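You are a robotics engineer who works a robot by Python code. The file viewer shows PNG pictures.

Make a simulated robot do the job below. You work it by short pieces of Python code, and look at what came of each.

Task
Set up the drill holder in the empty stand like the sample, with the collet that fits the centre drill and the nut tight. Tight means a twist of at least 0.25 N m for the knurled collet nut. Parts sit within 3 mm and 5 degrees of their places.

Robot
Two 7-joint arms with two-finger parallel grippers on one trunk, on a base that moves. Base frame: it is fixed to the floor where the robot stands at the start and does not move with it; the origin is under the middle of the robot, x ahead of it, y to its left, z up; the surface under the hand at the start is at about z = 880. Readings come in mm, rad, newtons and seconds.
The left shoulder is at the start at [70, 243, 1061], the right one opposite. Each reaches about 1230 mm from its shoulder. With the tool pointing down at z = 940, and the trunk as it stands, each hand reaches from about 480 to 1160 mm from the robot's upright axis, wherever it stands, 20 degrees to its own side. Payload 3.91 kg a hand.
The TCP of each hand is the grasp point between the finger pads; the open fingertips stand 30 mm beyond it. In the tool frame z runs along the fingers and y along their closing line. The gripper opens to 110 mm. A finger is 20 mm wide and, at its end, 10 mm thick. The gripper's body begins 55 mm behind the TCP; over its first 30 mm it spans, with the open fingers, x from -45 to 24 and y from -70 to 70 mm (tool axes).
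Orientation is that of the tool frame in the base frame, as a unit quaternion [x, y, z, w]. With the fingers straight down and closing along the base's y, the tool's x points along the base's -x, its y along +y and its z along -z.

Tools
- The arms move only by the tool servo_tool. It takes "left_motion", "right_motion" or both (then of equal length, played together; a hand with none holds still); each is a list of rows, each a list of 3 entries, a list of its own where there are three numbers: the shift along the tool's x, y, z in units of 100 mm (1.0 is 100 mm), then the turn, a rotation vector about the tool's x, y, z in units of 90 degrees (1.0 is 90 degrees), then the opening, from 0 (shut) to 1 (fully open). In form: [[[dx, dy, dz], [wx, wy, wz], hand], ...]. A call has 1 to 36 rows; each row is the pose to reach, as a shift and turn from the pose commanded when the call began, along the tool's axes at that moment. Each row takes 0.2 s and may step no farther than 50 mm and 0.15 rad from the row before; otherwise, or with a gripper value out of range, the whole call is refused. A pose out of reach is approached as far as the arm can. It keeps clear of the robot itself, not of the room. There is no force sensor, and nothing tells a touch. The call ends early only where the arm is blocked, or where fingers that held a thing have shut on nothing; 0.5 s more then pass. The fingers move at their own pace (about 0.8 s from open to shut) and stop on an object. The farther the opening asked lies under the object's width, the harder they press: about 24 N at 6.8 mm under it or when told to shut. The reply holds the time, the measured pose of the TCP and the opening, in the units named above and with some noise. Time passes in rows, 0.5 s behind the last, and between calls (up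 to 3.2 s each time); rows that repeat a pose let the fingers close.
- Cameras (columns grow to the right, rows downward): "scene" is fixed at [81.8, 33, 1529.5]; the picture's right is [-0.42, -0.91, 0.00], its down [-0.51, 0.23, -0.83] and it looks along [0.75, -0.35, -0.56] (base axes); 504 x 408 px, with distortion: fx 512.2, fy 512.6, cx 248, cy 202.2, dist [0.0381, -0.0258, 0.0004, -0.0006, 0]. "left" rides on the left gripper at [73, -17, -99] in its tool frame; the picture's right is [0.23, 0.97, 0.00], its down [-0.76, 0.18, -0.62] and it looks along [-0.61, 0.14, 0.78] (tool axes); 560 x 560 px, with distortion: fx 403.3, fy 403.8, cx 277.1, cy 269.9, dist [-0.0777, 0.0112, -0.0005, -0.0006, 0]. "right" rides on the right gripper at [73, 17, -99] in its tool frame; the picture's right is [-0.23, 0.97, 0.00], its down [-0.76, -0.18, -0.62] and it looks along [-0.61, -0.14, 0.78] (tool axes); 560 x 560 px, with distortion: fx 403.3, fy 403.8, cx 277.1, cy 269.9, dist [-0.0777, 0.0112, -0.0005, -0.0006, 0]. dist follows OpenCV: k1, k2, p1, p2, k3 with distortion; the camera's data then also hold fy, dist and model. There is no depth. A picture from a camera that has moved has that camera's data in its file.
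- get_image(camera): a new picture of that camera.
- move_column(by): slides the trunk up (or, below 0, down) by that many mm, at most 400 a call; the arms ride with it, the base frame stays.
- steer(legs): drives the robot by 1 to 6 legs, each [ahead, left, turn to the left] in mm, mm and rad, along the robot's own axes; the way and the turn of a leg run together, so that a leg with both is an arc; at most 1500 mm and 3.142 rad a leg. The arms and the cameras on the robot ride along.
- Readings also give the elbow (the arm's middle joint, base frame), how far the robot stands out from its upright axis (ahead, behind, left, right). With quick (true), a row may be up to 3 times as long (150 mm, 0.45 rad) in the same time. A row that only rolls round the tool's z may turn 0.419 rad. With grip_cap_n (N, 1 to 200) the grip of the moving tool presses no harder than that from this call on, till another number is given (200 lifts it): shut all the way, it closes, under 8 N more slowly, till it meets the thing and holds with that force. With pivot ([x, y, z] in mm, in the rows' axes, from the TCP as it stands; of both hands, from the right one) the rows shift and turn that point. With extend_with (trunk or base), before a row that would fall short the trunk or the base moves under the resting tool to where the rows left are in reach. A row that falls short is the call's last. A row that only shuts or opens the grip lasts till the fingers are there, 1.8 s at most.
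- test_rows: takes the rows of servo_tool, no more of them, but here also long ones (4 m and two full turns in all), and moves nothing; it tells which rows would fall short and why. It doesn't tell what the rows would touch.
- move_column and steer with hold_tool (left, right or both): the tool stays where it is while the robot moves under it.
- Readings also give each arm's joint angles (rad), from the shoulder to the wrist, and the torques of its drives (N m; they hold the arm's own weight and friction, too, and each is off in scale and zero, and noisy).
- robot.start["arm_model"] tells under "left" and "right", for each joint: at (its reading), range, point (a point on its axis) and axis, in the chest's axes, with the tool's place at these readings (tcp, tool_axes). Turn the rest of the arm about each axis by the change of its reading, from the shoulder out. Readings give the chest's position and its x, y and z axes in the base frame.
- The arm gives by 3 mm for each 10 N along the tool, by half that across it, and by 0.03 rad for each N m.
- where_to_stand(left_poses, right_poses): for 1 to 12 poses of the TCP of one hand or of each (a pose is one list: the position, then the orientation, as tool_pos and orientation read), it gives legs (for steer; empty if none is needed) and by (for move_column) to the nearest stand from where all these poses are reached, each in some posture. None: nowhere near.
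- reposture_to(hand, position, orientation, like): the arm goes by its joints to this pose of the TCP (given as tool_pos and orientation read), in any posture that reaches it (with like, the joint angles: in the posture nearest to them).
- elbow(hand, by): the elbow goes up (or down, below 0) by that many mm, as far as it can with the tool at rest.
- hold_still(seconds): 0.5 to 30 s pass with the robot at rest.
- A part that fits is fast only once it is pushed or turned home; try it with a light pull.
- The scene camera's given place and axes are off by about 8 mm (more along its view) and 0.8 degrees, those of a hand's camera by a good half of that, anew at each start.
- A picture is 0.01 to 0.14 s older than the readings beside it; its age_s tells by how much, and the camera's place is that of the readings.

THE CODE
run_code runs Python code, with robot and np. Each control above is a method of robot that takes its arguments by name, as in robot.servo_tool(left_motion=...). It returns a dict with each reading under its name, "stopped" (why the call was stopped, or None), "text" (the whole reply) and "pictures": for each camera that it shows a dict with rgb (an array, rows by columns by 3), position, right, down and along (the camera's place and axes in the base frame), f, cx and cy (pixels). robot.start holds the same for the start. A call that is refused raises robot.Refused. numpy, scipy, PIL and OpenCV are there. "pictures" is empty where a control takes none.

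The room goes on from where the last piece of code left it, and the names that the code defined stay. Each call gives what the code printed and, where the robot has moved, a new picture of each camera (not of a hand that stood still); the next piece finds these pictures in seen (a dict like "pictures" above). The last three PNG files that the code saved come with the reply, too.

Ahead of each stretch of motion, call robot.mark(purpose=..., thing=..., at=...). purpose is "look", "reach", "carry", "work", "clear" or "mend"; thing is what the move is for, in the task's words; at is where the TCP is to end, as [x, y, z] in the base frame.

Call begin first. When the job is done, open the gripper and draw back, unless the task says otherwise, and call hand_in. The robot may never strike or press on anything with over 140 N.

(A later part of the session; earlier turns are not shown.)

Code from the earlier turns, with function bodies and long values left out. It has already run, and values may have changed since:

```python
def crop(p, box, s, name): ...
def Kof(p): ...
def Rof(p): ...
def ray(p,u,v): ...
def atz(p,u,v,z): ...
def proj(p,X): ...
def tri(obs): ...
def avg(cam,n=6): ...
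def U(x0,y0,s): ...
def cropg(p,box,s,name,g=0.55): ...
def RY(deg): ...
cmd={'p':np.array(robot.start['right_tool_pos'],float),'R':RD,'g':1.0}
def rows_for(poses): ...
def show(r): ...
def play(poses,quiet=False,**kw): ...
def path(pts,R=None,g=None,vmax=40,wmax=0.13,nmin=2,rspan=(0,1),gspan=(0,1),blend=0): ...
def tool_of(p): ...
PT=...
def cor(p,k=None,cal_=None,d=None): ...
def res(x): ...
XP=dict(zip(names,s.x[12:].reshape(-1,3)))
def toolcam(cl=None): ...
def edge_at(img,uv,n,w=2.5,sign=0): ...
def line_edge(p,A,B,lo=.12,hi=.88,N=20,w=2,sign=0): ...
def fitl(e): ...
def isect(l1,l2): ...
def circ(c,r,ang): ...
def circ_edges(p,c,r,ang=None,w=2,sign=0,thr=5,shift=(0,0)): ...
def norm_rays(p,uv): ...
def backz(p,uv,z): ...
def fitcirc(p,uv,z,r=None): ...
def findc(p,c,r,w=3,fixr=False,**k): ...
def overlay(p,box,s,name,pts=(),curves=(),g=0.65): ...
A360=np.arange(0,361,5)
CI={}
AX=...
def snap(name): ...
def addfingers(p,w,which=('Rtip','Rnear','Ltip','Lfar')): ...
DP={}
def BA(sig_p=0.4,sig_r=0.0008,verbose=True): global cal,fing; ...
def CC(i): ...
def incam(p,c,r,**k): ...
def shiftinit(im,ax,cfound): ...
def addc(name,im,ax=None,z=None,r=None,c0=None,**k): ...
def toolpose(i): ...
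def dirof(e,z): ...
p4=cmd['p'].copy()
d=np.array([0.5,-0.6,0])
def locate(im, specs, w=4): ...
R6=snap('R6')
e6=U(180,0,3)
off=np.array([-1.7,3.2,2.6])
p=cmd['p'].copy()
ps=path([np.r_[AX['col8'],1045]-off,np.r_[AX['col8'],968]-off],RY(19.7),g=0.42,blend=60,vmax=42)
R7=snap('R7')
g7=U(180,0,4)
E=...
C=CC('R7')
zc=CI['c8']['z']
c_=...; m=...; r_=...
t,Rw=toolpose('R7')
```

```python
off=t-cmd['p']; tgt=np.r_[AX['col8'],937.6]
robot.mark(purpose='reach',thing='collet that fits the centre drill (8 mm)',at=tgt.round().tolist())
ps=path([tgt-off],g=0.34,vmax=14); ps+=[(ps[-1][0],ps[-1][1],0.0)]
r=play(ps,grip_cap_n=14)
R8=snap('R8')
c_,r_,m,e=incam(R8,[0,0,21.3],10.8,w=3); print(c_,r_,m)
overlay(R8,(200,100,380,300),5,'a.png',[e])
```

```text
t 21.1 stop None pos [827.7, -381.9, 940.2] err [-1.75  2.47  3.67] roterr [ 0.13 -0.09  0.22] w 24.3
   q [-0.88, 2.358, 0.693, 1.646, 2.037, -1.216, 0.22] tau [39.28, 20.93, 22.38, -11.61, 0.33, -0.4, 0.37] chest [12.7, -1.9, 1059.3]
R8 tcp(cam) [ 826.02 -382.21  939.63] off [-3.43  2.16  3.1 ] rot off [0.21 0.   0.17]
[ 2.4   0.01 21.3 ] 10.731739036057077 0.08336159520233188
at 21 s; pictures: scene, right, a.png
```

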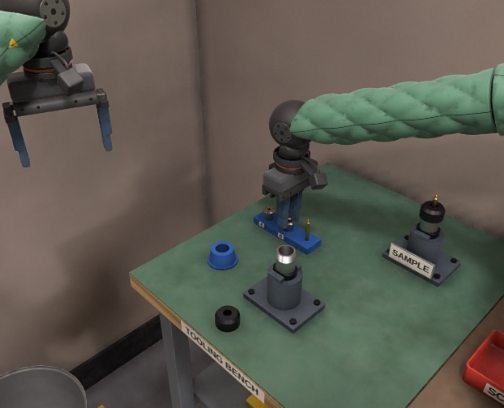

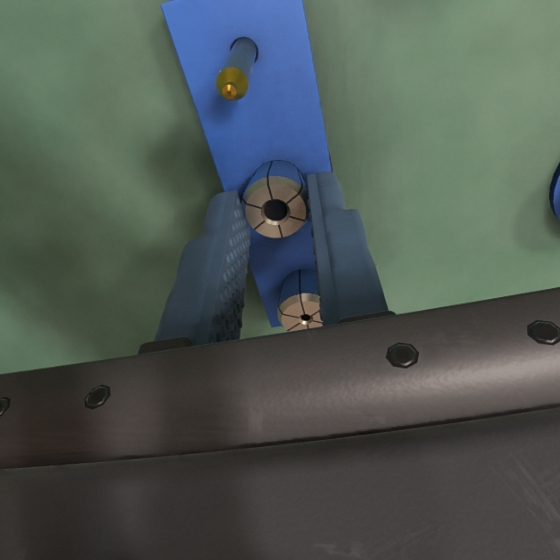

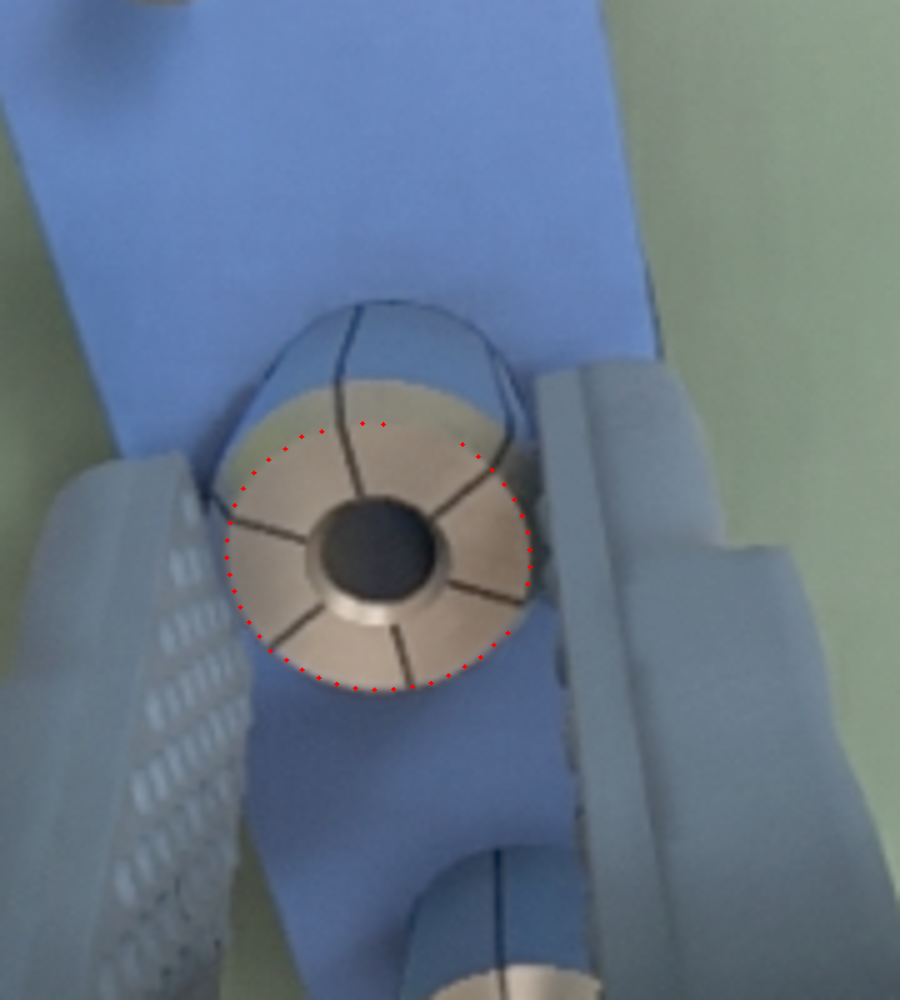

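```python
AX['dhole']=np.array([779.43,-398.64]);AX['drill']=np.array([779.34,-398.59])
addc('dhole','R7','dhole',894.2,4.78,w=2,sign=1,ang=np.arange(110,280,8));addc('drill','R7','drill',937,3.95,w=2)
E=locate('R8',[('dhole',dict(sign=1,ang=np.arange(110,280,8))),('drill',dict()),('c4',dict(ang=np.arange(150,290,6),w=2.5))])
t,Rw=toolpose('R8'); print('collet in tool',Rw.T@(np.r_[AX['col8'],CI['c8']['z']]-t), findc(CC('R8'),np.r_[AX['col8'],CI['c8']['z']],10.8)[:3])
robot.mark(purpose='carry',thing='collet that fits the centre drill (8 mm)',at=[659,-283,1028])
off=np.array([-2.0,3.6,2.3]); p0=cmd['p'].copy()
hold=np.array([658.3,-283.3]); inh=RY(19.7).apply([1.5,0,0])
ps=path([p0+[0,0,132],np.r_[hold,1068]-inh-off],vmax=36,blend=62)
r=play(ps)
R9=snap('R9')
c_,r_,m,e=incam(R9,[1.5,0,22.5],10.8,w=3); print(c_,r_,m)
overlay(CC('R9'),(200,50,380,260),5,'a.png',[e],[circ(np.r_[hold,996.3],12.8,A360)])
cropg(R9['scene'],(250,190,330,290),8,'b.png')
```

```text
dhole R7 [ 779.44 -398.63  894.2 ] 4.78 0.03 22
drill R7 [ 779.34 -398.59  937.  ] 3.91 0.03 48
   dhole [-1.33 -0.22] 0.02 22
   drill [-1.3  -0.29] 0.02 47
   c4 [-13.34 -38.44] 0.48 5
R8 tcp [ 822.05 -372.94  944.58] off [-7.4  11.42  8.05] [ 0.18 -0.68 11.18]
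collet in tool [ 1.04 -9.8  28.32] (array([ 825.81, -381.21,  916.27]), np.float64(10.400963957899988), 0.12195513681862113)
t 23.8 stop None pos [660.1, -284.2, 1068.3] err [-1.61  2.19  2.6 ] roterr [ 0.13 -0.09  0.22] w 24.3
   q [-0.579, 2.299, 0.74, 2.025, 2.112, -1.332, 0.503] tau [29.7, 27.26, 22.4, -12.68, 0.14, -0.25, 0.12] chest [9.7, -2.1, 1059.4]
R9 tcp(cam) [ 659.7 -283.7 1067.5] off [-2.02  2.69  1.8 ] rot off [0.18 0.02 0.14]
[ 1.76 -0.17 22.5 ] 10.848362004934954 0.07237410348833606
at 24 s; pictures: scene, right, a.png, b.png
```

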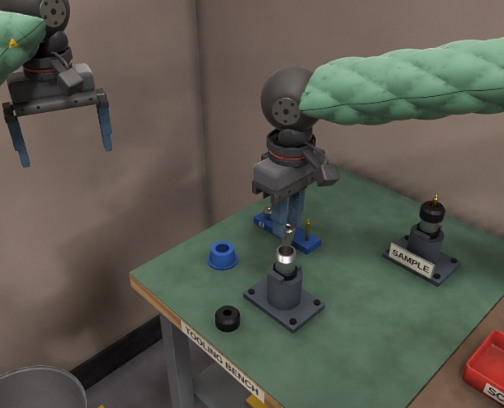

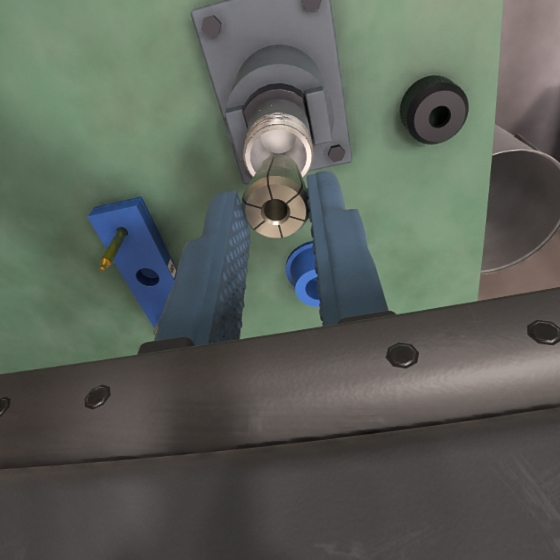

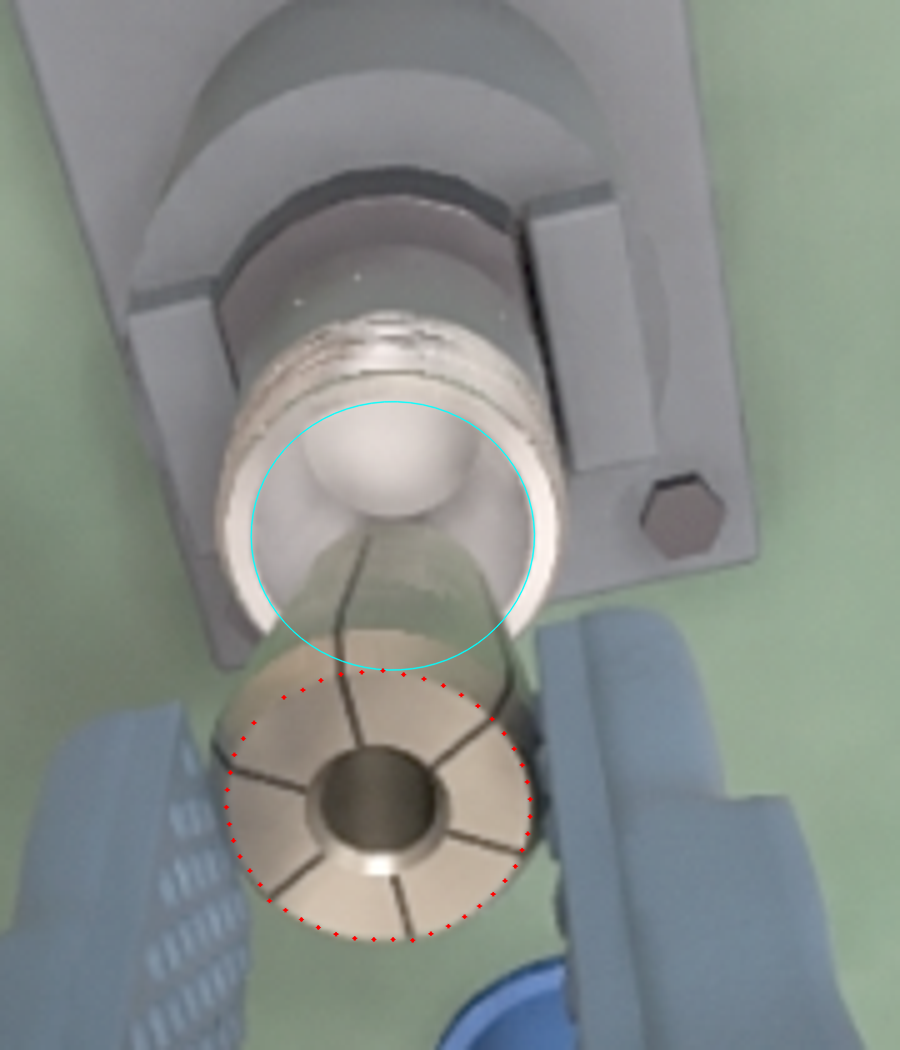

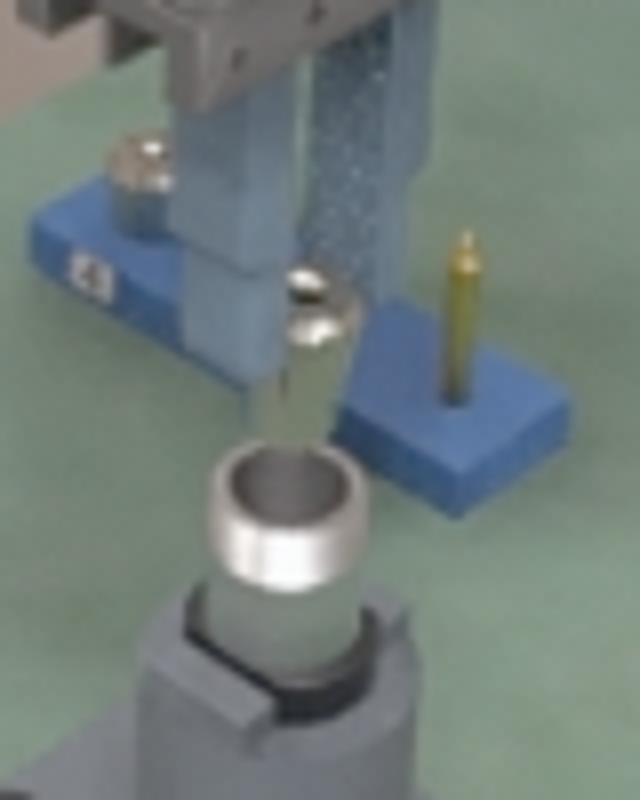

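```python
DP.pop('R8')
E=locate('R9',[('st_top',dict(ang=np.arange(150,250,4),thr=2,w=2)),('n_top',dict(sign=-1,w=2)),('n_hole',dict(sign=1,w=2))])
t,Rw=toolpose('R9'); C=CC('R9')
ch,r_,m,e=findc(C,np.r_[hold,996.3],12.8,ang=np.r_[np.arange(70,150,5),np.arange(220,320,5)],sign=1,w=1.5); print('holder',ch,r_,m)
cc,r_,m,e=findc(C,t+Rw@[1.8,0,22.3],10.8); print('collet',cc,r_,m)
cb,r_,m,e=findc(C,cc-[0,0,34],9.5,ang=np.arange(150,250,5)); print('collet bottom',cb,r_,m)
dxy=hold-cc[:2]; print(dxy); assert np.linalg.norm(dxy)<2 and np.linalg.norm(ch[:2]-hold)<1.2
p9=cmd['p'].copy(); dz=t[2]-1026.8
ps=[(p9+np.r_[dxy,-dz*f],cmd['R'],0) for f in (0.18,0.4,0.62,0.8,0.93,1)]
r=play(ps)
R10=snap('R10')
c_,r_,m,e=incam(R10,[1.5,0,22.5],10.8,w=3); print(c_,r_,m)
overlay(CC('R10'),(200,80,380,290),5,'a.png',[e])
cropg(R10['scene'],(250,190,330,290),8,'b.png')
```

```text
st_top [-0.13  0.23] 0.04 25
   n_top [-0.03 -0.01] 0.06 44
   n_hole [-0.05 -0.05] 0.06 48
R9 tcp [ 659.72 -283.91 1068.08] off [-1.99  2.48  2.38] [0.19 0.03 0.18]
holder [ 658.2  -283.61  996.3 ] 12.820455074555573 0.038317210191179285
collet [ 657.99 -284.59 1045.78] 10.82368755585509 0.08700783416421753
collet bottom [ 655.89 -263.73 1011.78] 6.310072293115847 7.800293877480158e-07
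[0.31 1.29]
t 25.3 stop None pos [659.8, -284.0, 1029.5] err [-2.23  1.1   5.08] roterr [0.11 0.02 0.22] w 24.3
   q [-0.614, 2.3, 0.71, 2.054, 2.068, -1.271, 0.522] tau [29.6, 28.02, 22.66, -10.75, 0.23, -0.29, 0.22] chest [10.1, -2.0, 1059.0]
R10 tcp(cam) [ 659.92 -283.53 1026.13] off [-2.1   1.57  1.71] rot off [ 0.19 -0.    0.26]
[ 1.64 -0.14 22.5 ] 10.754751440118154 0.04187413332526013
at 25 s; pictures: scene, right, a.png, b.png
```

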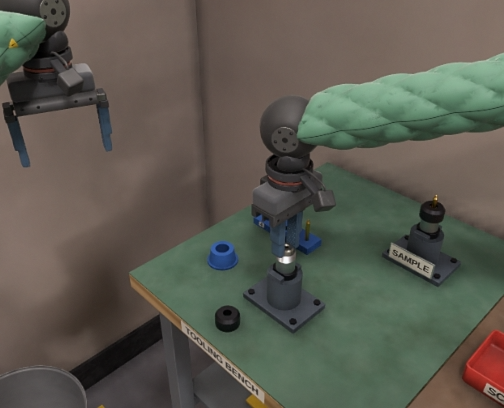

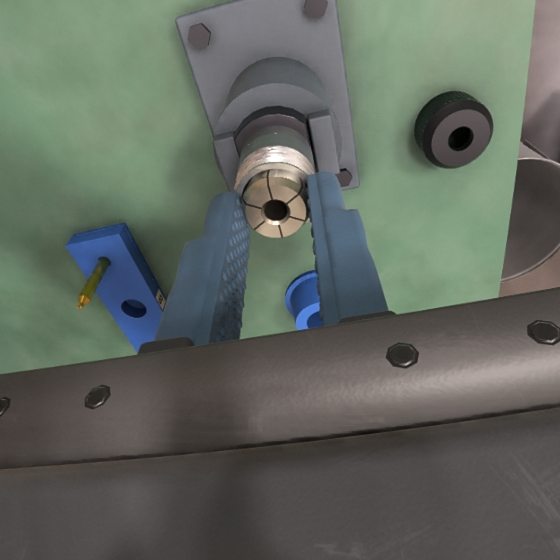

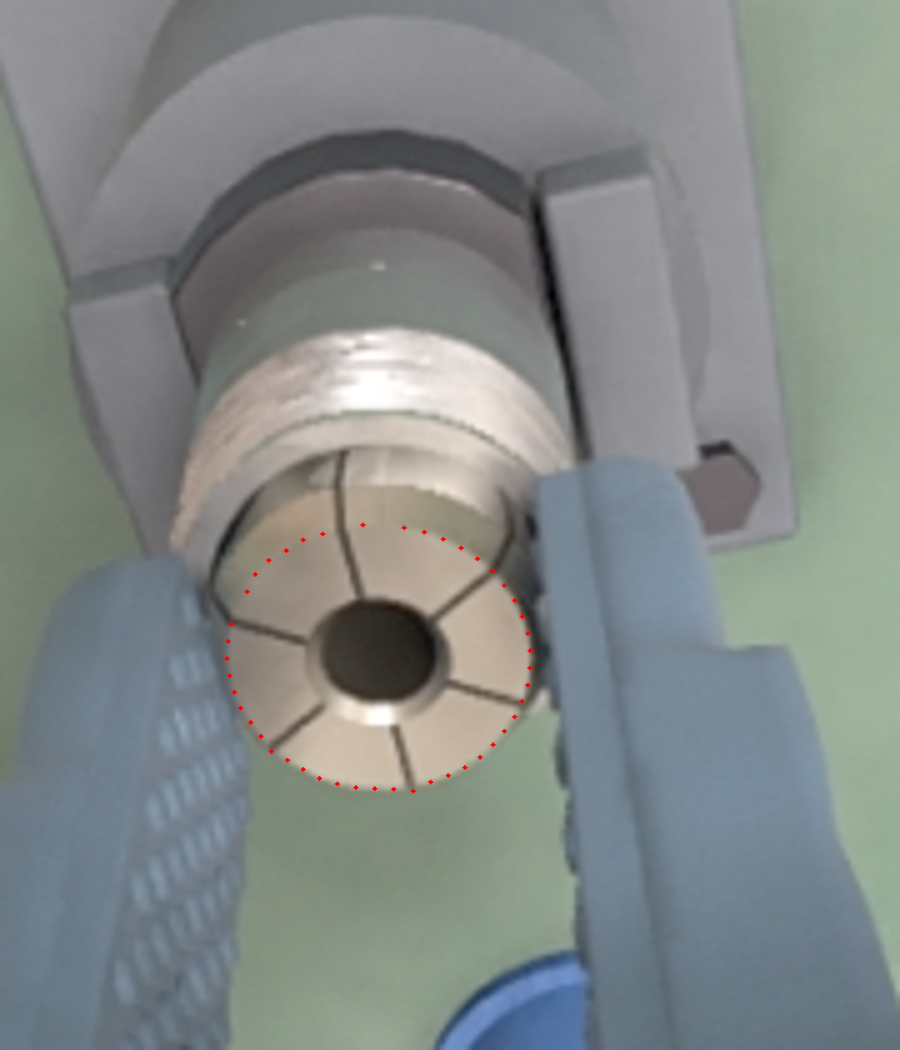

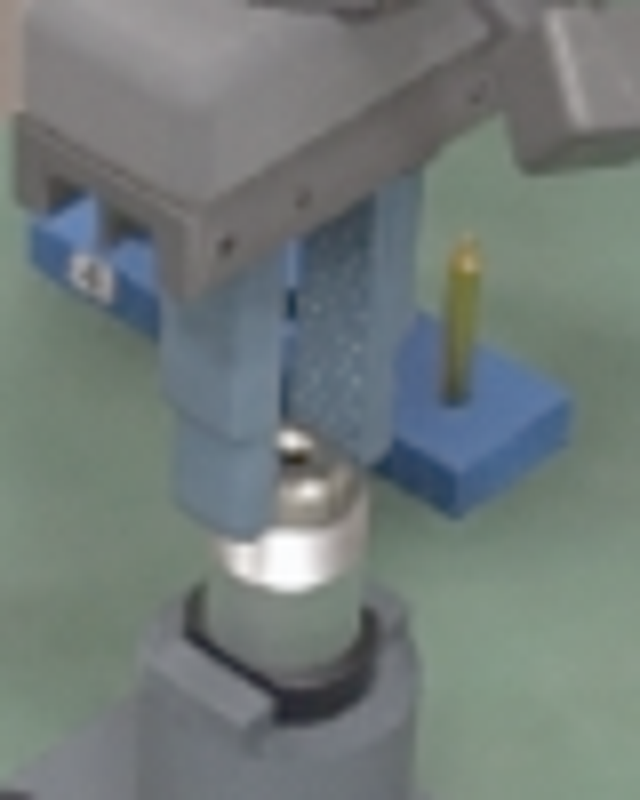

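```python
for im,ax,ang in [('R9',hold,np.arange(-60,100,6)),('R2',AX['holder'],np.arange(-10,140,6))]:
    for dep in (26,28,30,32):
        ztop=996.3 if im=='R9' else 980.3
        c_,r_,m,e=findc(CC(im),np.r_[ax,ztop-dep],9.5,ang=ang,w=3.5); print(im,dep,c_[:2]-ax,round(r_,2),round(m,2))
robot.mark(purpose='clear',thing='collet',at=[660,-283,1055])
p=cmd['p'].copy()
r=play([(p,cmd['R'],0.33),(p+[0,0,9],cmd['R'],0.33),(p+[0,0,27],cmd['R'],0.33)])
R11=snap('R11')
E=locate('R11',[('st_top',dict(ang=np.arange(150,250,4),thr=2,w=4)),('n_top',dict(sign=-1,w=4)),('n_hole',dict(sign=1,w=4))])
for z in (1001,1003,1005):
    c_,r_,m,e=findc(CC('R11'),np.r_[hold,z],10.8,w=2.5); print(c_,r_,m)
overlay(CC('R11'),(200,60,380,270),5,'a.png',[e]+E)
cropg(R11['scene'],(250,190,330,290),8,'b.png')
```

```text
R9 26 [-0.59 -0.28] 9.05 0.05
R9 28 [ 0.13 -0.2 ] 9.14 0.05
R9 30 [ 0.84 -0.1 ] 9.24 0.04
R9 32 [ 1.56 -0.02] 9.34 0.04
R2 26 [-0.25 -0.35] 8.98 0.05
R2 28 [0.16 0.36] 9.07 0.06
R2 30 [0.57 1.05] 9.18 0.04
R2 32 [0.97 1.74] 9.28 0.04
t 26.6 stop None pos [659.8, -282.8, 1054.1] err [-2.23  2.3   2.68] roterr [0.09 0.13 0.22] w 36.1
   q [-0.586, 2.304, 0.723, 2.037, 2.103, -1.306, 0.508] tau [28.47, 26.27, 21.22, -11.85, 0.26, -0.17, 0.29] chest [9.7, -1.8, 1058.9]
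R11 tcp(cam) [ 658.44 -282.05 1053.23] off [-3.58  3.05  1.81] rot off [ 0.14 -0.01  0.15]
   st_top [-0.39  0.03] 0.05 25
   n_top [-0.29 -0.29] 0.06 41
   n_hole [-0.34 -0.34] 0.06 48
R11 tcp [ 658.7  -282.06 1053.93] off [-3.33  3.04  2.51] [0.15 0.01 0.2 ]
[ 659.52 -282.6  1001.  ] 11.022476781095017 0.04012048230597465
[ 658.55 -282.7  1003.  ] 10.883294756961297 0.04334754841247346
[ 657.59 -282.8  1005.  ] 10.740716380335703 0.039923479573304554
at 27 s; pictures: scene, right, a.png, b.png
```

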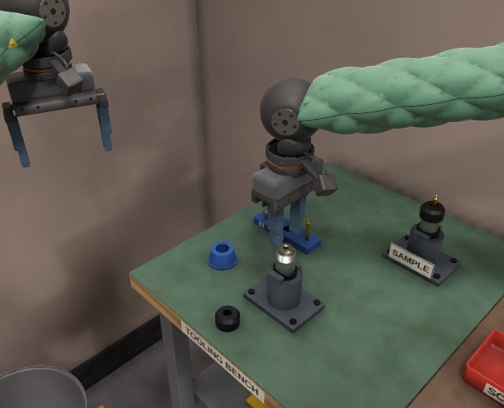

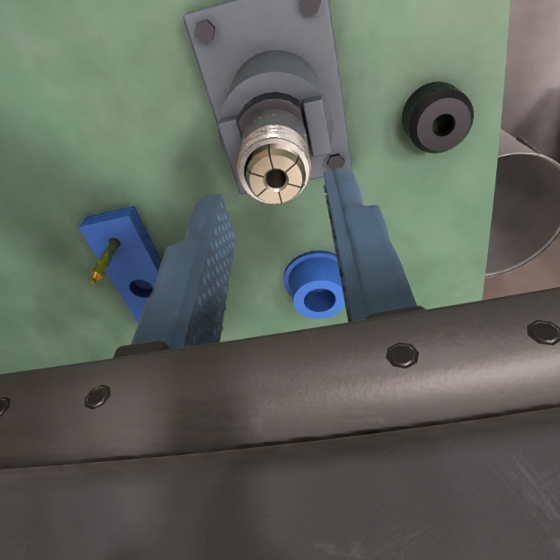

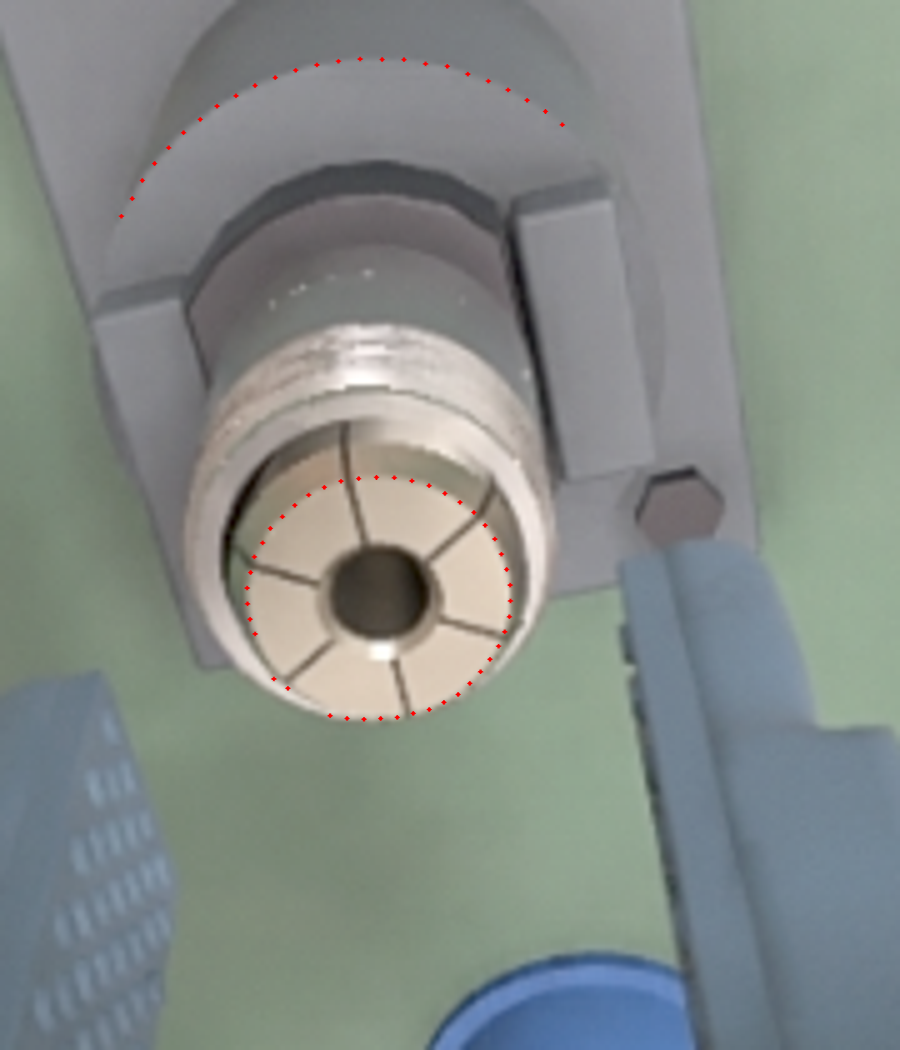

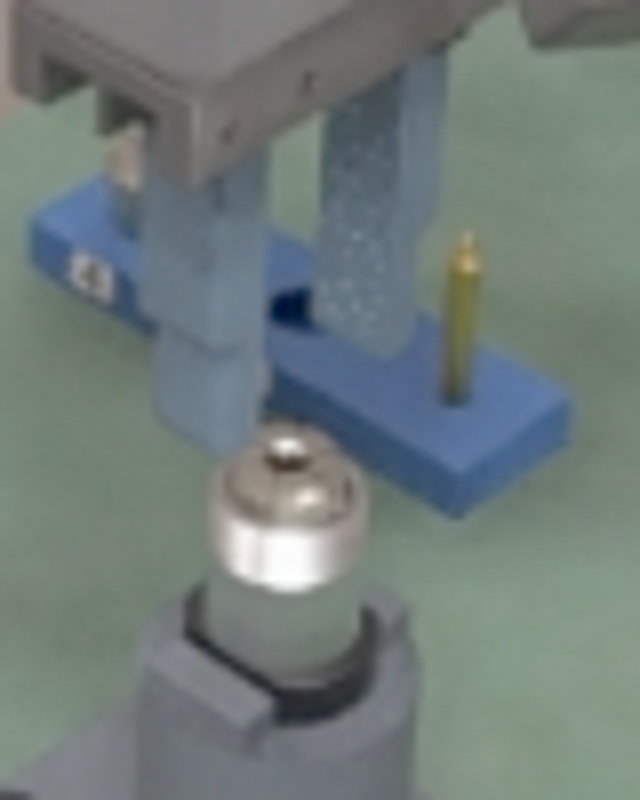

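```python
tgt=np.r_[AX['drill'],950]
robot.mark(purpose='reach',thing='centre drill',at=tgt.round().tolist())
off=np.array([-2.4,2.5,2.0])
r=play(path([np.r_[tgt[:2],1050]-off,tgt+[0,0,2]-off],g=0.25,blend=55,vmax=40))
R12=snap('R12')
C=CC('R12')
c1_,r_,m,e1=findc(C,np.r_[AX['drill'],937],3.95,w=5); print(c1_,r_,m)
c2_,r_,m,e2=findc(C,np.r_[AX['dhole']+c1_[:2]-AX['drill'],894.2],4.78,w=2,sign=1,ang=np.arange(110,280,8)); print(c2_,r_,m)
overlay(C,(200,80,380,290),5,'a.png',[e1,e2])
```

```text
t 28.7 stop None pos [781.6, -400.7, 952.4] err [-0.14  0.39  2.4 ] roterr [-0.13  0.09 -0.14] w 27.3
   q [-0.799, 2.281, 0.66, 1.756, 1.998, -1.239, 0.26] tau [34.91, 27.26, 25.58, -11.27, 0.1, 0.07, 0.14] chest [12.5, -2.4, 1060.3]
R12 tcp(cam) [ 780.19 -399.26  951.2 ] off [-1.55  1.83  1.2 ] rot off [-0.14  0.06 -0.24]
[ 777.97 -398.34  937.  ] 3.7594103099578082 0.10706327313074926
[ 778.73 -398.14  894.2 ] 4.743173098539833 0.016383940709924882
at 29 s; pictures: scene, right, a.png
```

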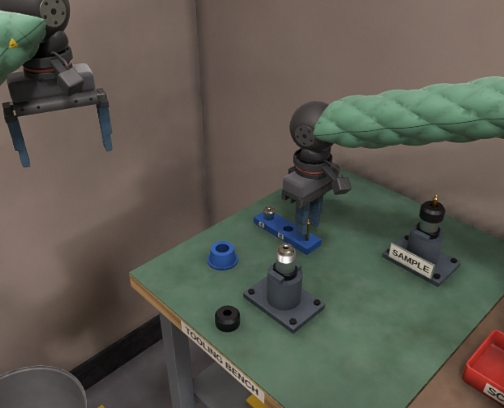

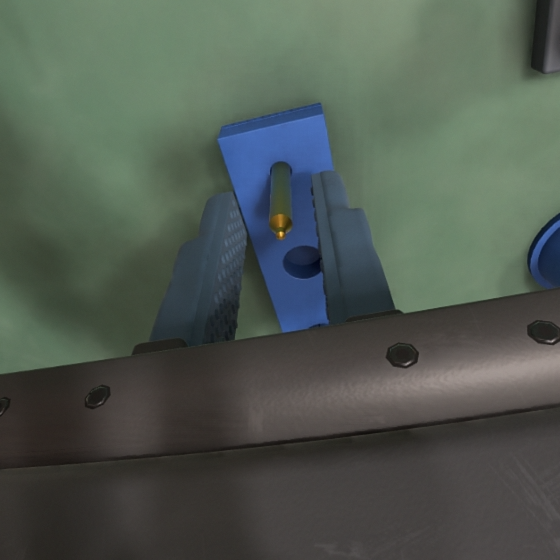

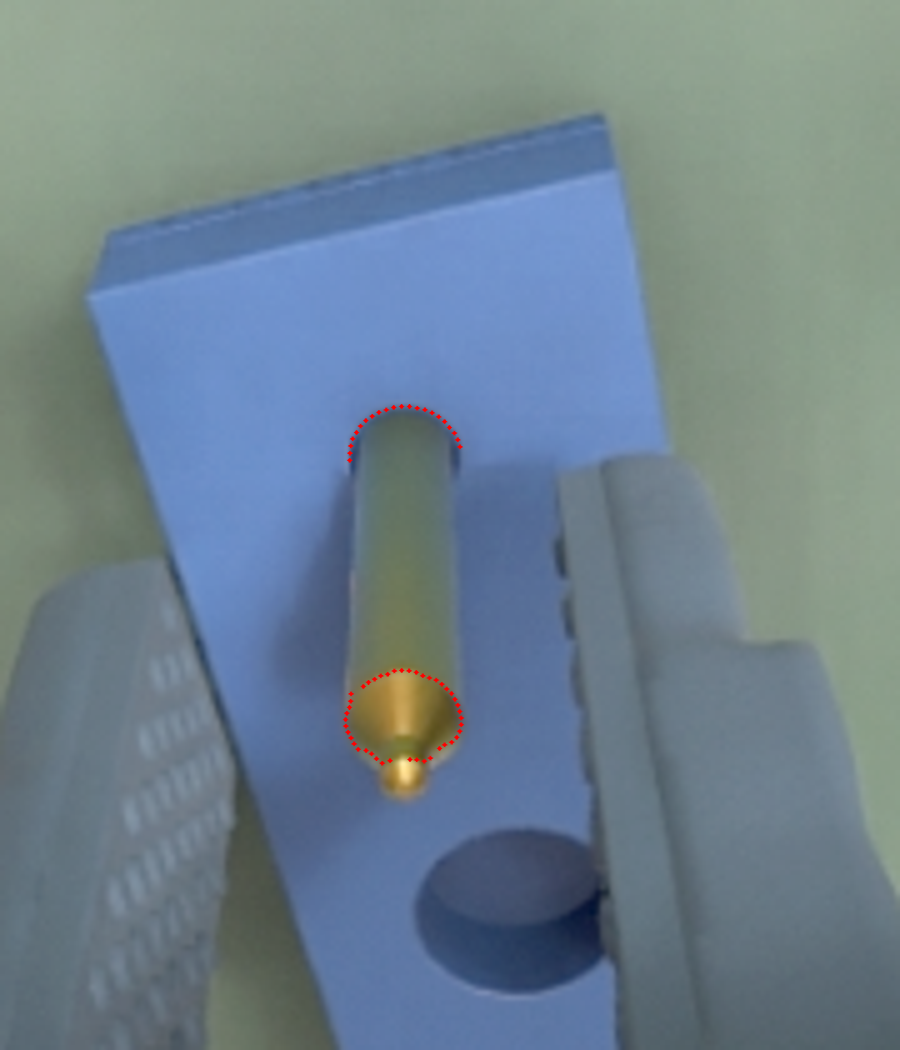

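```python
g12=U(200,80,5)
for n,uv in {'dtip':g12(403,786),'rk1t':g12(618,169),'rk1b':g12(606,112),'rk2t':g12(87,297),'rk2b':g12(108,232)}.items(): PT[n]['R12']=uv
addc('dhole','R12',c0=c2_[:2],w=1.5,sign=1,ang=np.arange(110,280,8)); addc('drill','R12',c0=c1_[:2],w=1.5,ang=np.arange(90,310,8))
addc('cup_b','R12',c0=AX['cup']+[-0.7,0.4],ang=np.arange(215,330,5),w=2.5,sign=-1)
BA(1.0,0.0015,verbose=False)
t,Rw=toolpose('R12'); print(t,t-cmd['p'],AX['drill'],AX['dhole'],XP['dtip'],CI['drill']['z'],CI['drill']['r'])
tgt=np.r_[(AX['drill']+AX['dhole'])/2,XP['dtip'][2]+5.5]; dd=tgt-t; print(dd); assert np.linalg.norm(dd)<5
p=cmd['p']+dd
r=play([(p,cmd['R'],0.17),(p,cmd['R'],0.0)],grip_cap_n=14)
R13=snap('R13')
c_,r_,m,e=incam(R13,[0,0,13],3.95,w=3,ang=np.arange(-80,80,8)); print(c_,r_,m)
overlay(R13,(200,80,380,290),5,'a.png',[e])
```

```text
dhole R12 [ 778.73 -398.15  894.2 ] 4.74 0.02 22
drill R12 [ 778.15 -398.29  937.  ] 3.87 0.03 28
cup_b R12 [ 807.66 -229.4   882.32] 29.05 0.05 18
hand [-0.54  0.7  -3.21] [0.27 0.1  0.05] sd [0.33 0.25 0.7 ] [0.07 0.09 0.09] fing [ 9.68 30.07  0.45]
[ 780.72 -399.68  951.46] [-1.02  1.41  1.46] [ 779.46 -398.61] [ 779.27 -398.57] [ 779.51 -398.67  944.17] 936.0335427035353 3.9407841693508256
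[-1.35  1.09 -1.79]
t 30.0 stop None pos [779.8, -399.0, 951.2] err [-0.59  1.    2.99] roterr [ 0.17  0.38 -0.25] w 6.7
   q [-0.803, 2.281, 0.66, 1.758, 2.004, -1.237, 0.26] tau [34.54, 28.36, 24.88, -10.81, 0.14, -0.02, 0.13] chest [12.4, -2.4, 1060.2]
R13 tcp(cam) [ 780.15 -398.65  949.92] off [-0.24  1.35  1.71] rot off [ 0.09  0.38 -0.31]
[ 0.48 -0.24 13.  ] 3.3593894430089257 0.056064494057765035
at 30 s; pictures: scene, right, a.png
```

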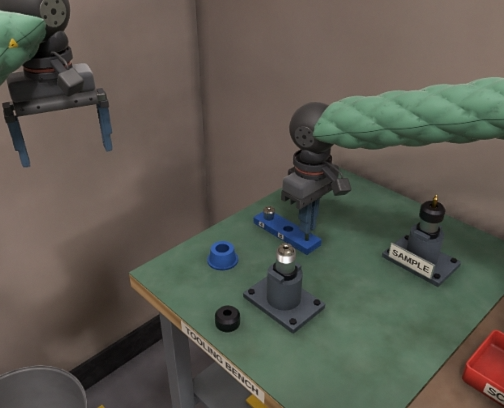

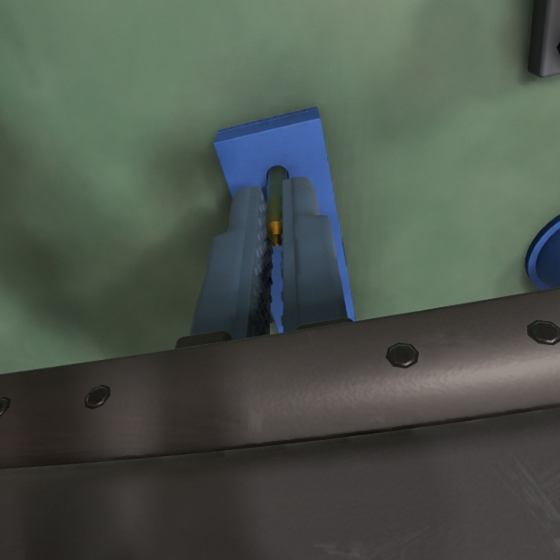

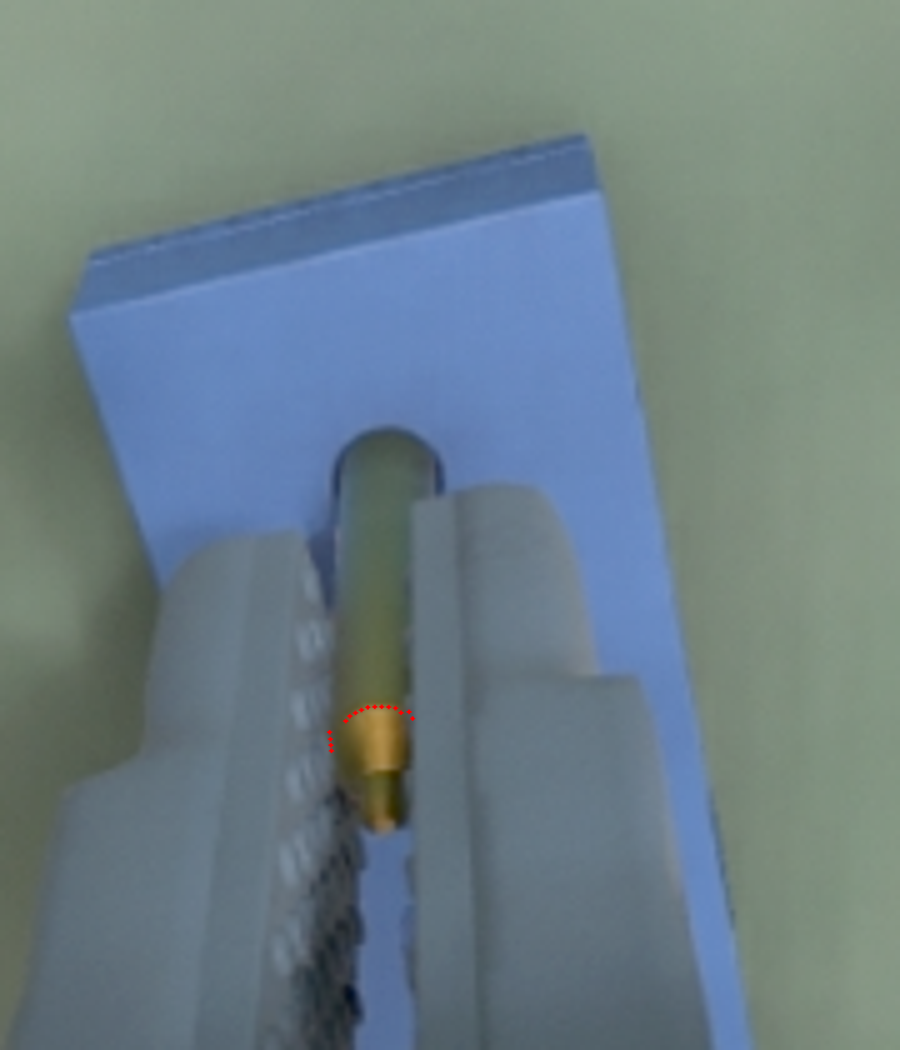

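```python
robot.mark(purpose='carry',thing='centre drill',at=[658,-283,1037])
off=np.array([-2.2,2.8,2.3]); p0=cmd['p'].copy(); col=np.array([658.3,-282.8])
ps=path([p0+[0,0,140],np.r_[col,1090]-off,np.r_[col,1080]-off],vmax=36,blend=65)
r=play(ps)
R14=snap('R14')
E=locate('R14',[('st_top',dict(ang=np.arange(150,250,4),thr=2,w=4)),('n_top',dict(sign=-1,w=4)),('n_hole',dict(sign=1,w=4))])
cropg(R14,(235,110,320,255),7,'a.png',0.7)
cropg(R14['scene'],(260,195,320,275),12,'b.png')
```

```text
t 32.7 stop None pos [661.0, -281.5, 1081.2] err [0.5 4.1 3.5] roterr [ 0.07  0.25 -0.25] w 6.7
   q [-0.567, 2.307, 0.745, 2.012, 2.133, -1.349, 0.504] tau [30.31, 29.84, 23.28, -14.5, 0.17, -0.01, 0.05] chest [10.7, -2.0, 1058.7]
R14 tcp(cam) [ 660.13 -282.9  1081.59] off [-0.37  2.7   3.89] rot off [-0.06  0.15 -0.23]
   st_top [-98.14 -85.17] 27.86 2
   n_top [-0.1 -1.9] 0.07 48
   n_hole [-0.06 -1.94] 0.06 48
R14 tcp [ 660.94 -280.42 1080.56] off [0.44 5.18 2.86] [-0.09  0.17 -0.03]
at 33 s; pictures: scene, right, a.png, b.png
```

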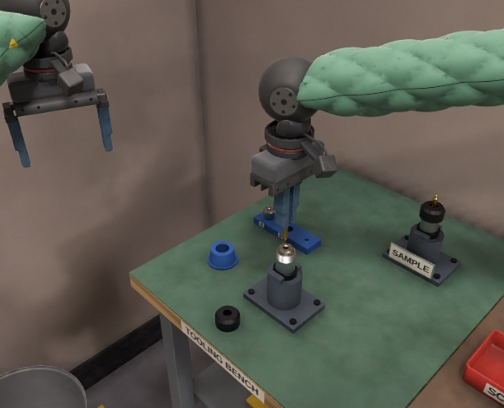

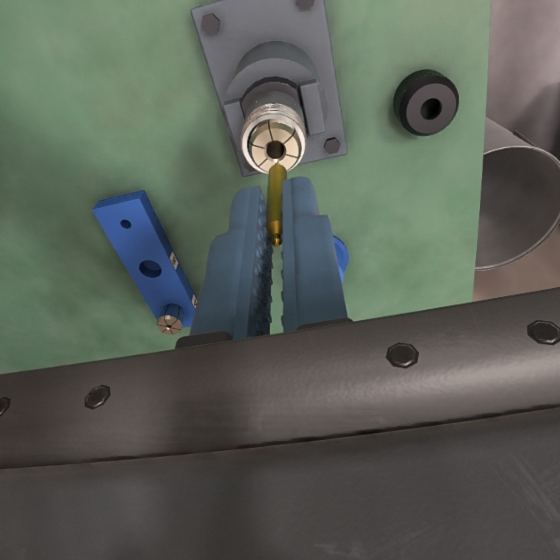

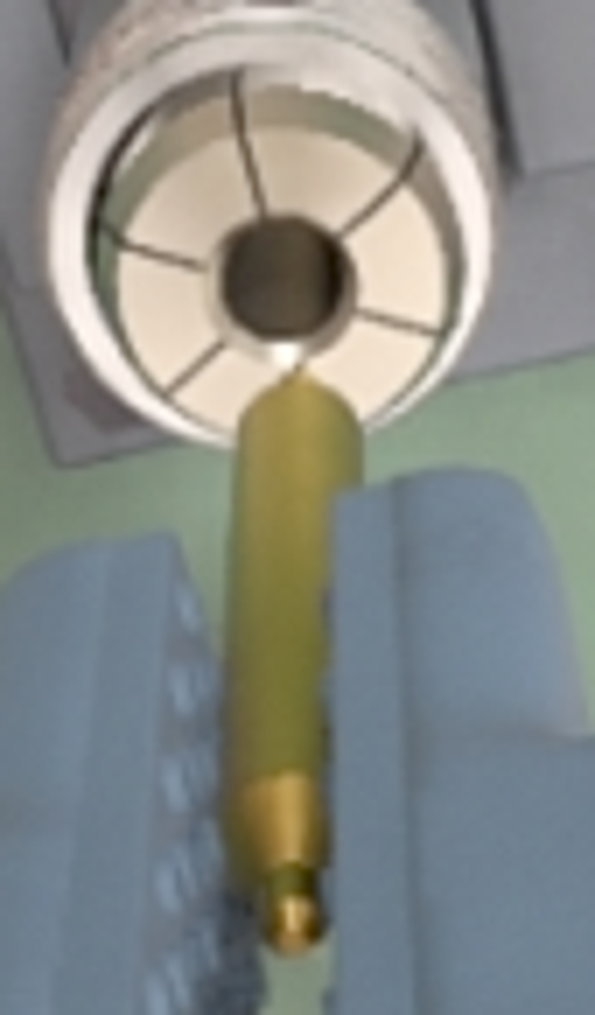

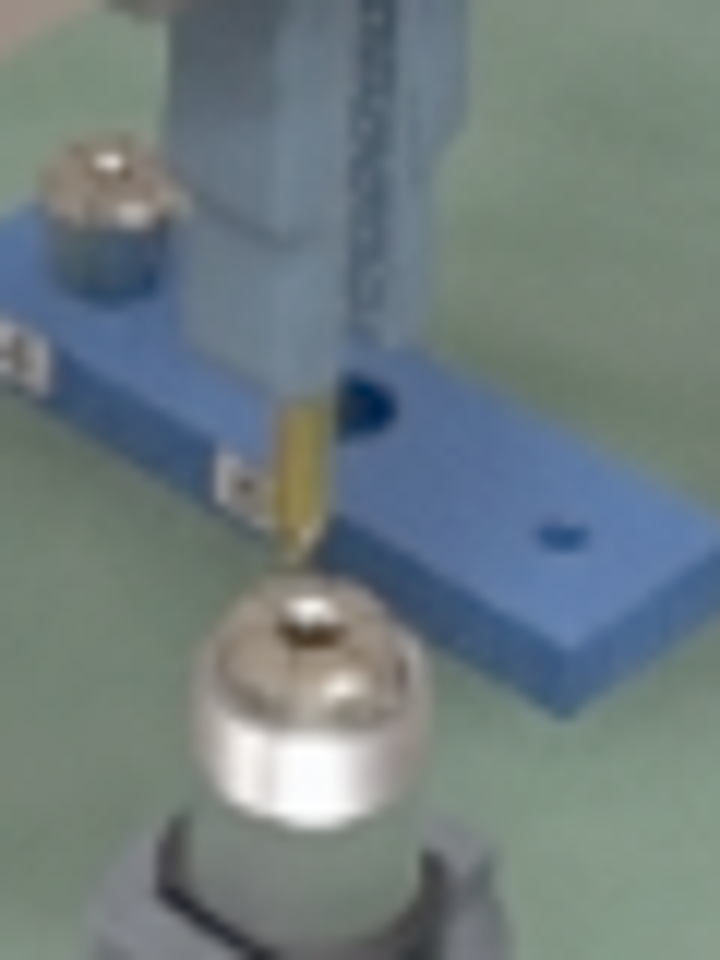

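```python
E=locate('R14',[('st_top',dict(ang=np.arange(150,250,4),thr=1.5,w=2.5)),('n_top',dict(sign=-1,w=2)),('n_hole',dict(sign=1,w=2)),('dhole',dict(sign=1,w=2))])
C=CC('R14'); t,Rw=toolpose('R14')
cc,r_,m,e=findc(C,np.r_[col,1003.5],10.8,w=1.5); print('collet',cc,r_,m)
cb,r_,m,e=findc(C,np.r_[col,1002.5],4.2,w=1.5,sign=1,ang=np.arange(-80,120,8)); print('bore',cb,r_,m)
cd,r_,m,e=findc(C,t+Rw@[0.3,-0.2,60],3.95,w=1.5,fixr=True,ang=np.r_[np.arange(100,165,6),np.arange(220,290,6)]); print('drill low',cd,r_,m)
g14=U(235,110,7); print('tip tri',tri([(C,*g14(297,378)),(cor(R14['scene']),*U(260,195,12)(298,562))]), 'bore tri',tri([(C,*g14(284,288)),(cor(R14['scene']),*U(260,195,12)(312,622))]))
print('axis',t+Rw@[0.3,-0.2,60])
dxy=cb[:2]-cd[:2]; print(dxy)
```

```text
st_top [0.61 0.66] 0.05 25
   n_top [0.02 0.07] 0.07 48
   n_hole [0.04 0.  ] 0.07 48
   dhole [0.31 1.74] 0.4 48
R14 tcp [ 660.02 -281.21 1081.74] off [-0.48  4.39  4.04] [-0.01  0.12 -0.24]
collet [ 658.22 -282.66 1003.5 ] 10.807088098662843 0.055481530420359526
Traceback (most recent call last):
  File "code9", line 19, in findc
    e=circ_edges(p,c,r,w=ww,**k); c,r,m=fitcirc(p,e,c[2],r if fixr else None)
                                        ~~~~~~~^^^^^^^^^^^^^^^^^^^^^^^^^^^^^^
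  File "code9", line 13, in fitcirc
    X=backz(p,uv,z)[:,:2]
      ~~~~~^^^^^^^^
  File "code9", line 11, in backz
    d=norm_rays(p,uv)@Rof(p).T; return p['position']+d*((z-p['position'][2])/d[:,2])[:,None]
      ~~~~~~~~~^^^^^^
  File "code9", line 9, in norm_rays
    n=cv2.undistortPointsIter(np.array(uv,float).reshape(-1,1,2),Kof(p),np.array(p['dist']),None,None,(3,50,1e-9))[:,0]; return np.c_[n,np.ones(len(n))]
      ~~~~~~~~~~~~~~~~~~~~~~~^^^^^^^^^^^^^^^^^^^^^^^^^^^^^^^^^^^^^^^^^^^^^^^^^^^^^^^^^^^^^^^^^^^^^^^^^^^^^^^^^^^^^
cv2.error: OpenCV(4.12.0) /io/opencv/modules/calib3d/src/undistort.dispatch.cpp:347: error: (-215:Assertion failed) CV_IS_MAT(_src) && CV_IS_MAT(_dst) && (_src->rows == 1 || _src->cols == 1) && (_dst->rows == 1 || _dst->cols == 1) && _src->cols + _src->rows - 1 == _dst->rows + _dst->cols - 1 && (CV_MAT_TYPE(_src->type) == CV_32FC2 || CV_MAT_TYPE(_src->type) == CV_64FC2) && (CV_MAT_TYPE(_dst->type) == CV_32FC2 || CV_MAT_TYPE(_dst->type) == CV_64FC2) in function 'cvUndistortPointsInternal'
at 33 s; pictures: none, as the robot has not moved
```

```python
cd,r_,m,e=findc(C,t+Rw@[0.3,-0.2,60],3.95,w=1.5,fixr=True,ang=np.r_[np.arange(100,165,6),np.arange(220,290,6)]); print('drill low',cd,r_,m)
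g14=U(235,110,7); print('tip tri',tri([(C,*g14(297,378)),(cor(R14['scene']),*U(260,195,12)(298,562))]), 'bore tri',tri([(C,*g14(284,288)),(cor(R14['scene']),*U(260,195,12)(312,622))]))
print('axis',t+Rw@[0.3,-0.2,60])
dxy=cc[:2]-cd[:2]; print(dxy)
```

```text
drill low [ 660.54 -281.13 1021.74] 3.95 0.03914418632876693
tip tri (array([ 660.08, -281.44, 1013.21]), [0.11, 0.11]) bore tri (array([ 657.75, -282.63, 1004.22]), [0.15, 0.15])
axis [ 659.68 -281.51 1021.74]
[-2.31 -1.52]
at 33 s; pictures: none, as the robot has not moved
```

```python
p14=cmd['p'].copy(); dxy=np.array([-2.2,-1.3])
ps=[(p14+np.r_[dxy,-z],cmd['R'],0) for z in (4,10,15,20,27,35,41,44.5)]
r=play(ps)
R15=snap('R15')
def locate2(im,extra=()):
    sp=[('n_top',dict(sign=-1,w=5)),('n_hole',dict(sign=1,w=5))]; locate(im,sp)
    return locate(im,[('st_top',dict(ang=np.arange(150,250,4),thr=1.5,w=2))]+sp+list(extra))
E=locate2('R15')
print('tip',findc(CC('R15'),np.r_[col,1003.5],10.8,w=1.5,ang=np.arange(120,280,6))[:3])
cropg(R15,(235,110,320,255),7,'a.png',0.7)
cropg(R15['scene'],(260,195,320,275),12,'b.png')
```

```text
t 34.5 stop None pos [657.1, -286.4, 1037.2] err [-1.2  0.5  4. ] roterr [ 0.23  0.04 -0.25] w 6.7
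   q [-0.6, 2.297, 0.71, 2.053, 2.079, -1.285, 0.525] tau [26.09, 26.74, 18.22, -9.19, 0.31, -0.22, 0.41] chest [10.5, -1.9, 1058.9]
R15 tcp(cam) [ 657.74 -284.79 1037.43] off [-0.56  2.11  4.23] rot off [ 0.15  0.15 -0.27]
   n_top [0.66 0.29] 0.06 38
   n_hole [0.65 0.26] 0.0 48
R15 tcp [ 657.21 -284.9  1037.11] off [-1.09  2.    3.91] [ 0.15  0.15 -0.26]
   st_top [0.01 0.02] 0.04 25
   n_top [0.01 0.03] 0.06 38
   n_hole [-0.   -0.02] 0.05 48
R15 tcp [ 657.19 -284.92 1037.15] off [-1.11  1.98  3.95] [ 0.15  0.15 -0.27]
tip (array([ 653.98, -285.11, 1003.5 ]), np.float64(6.854848969856821), 0.11376176585050057)
at 35 s; pictures: scene, right, a.png, b.png
```

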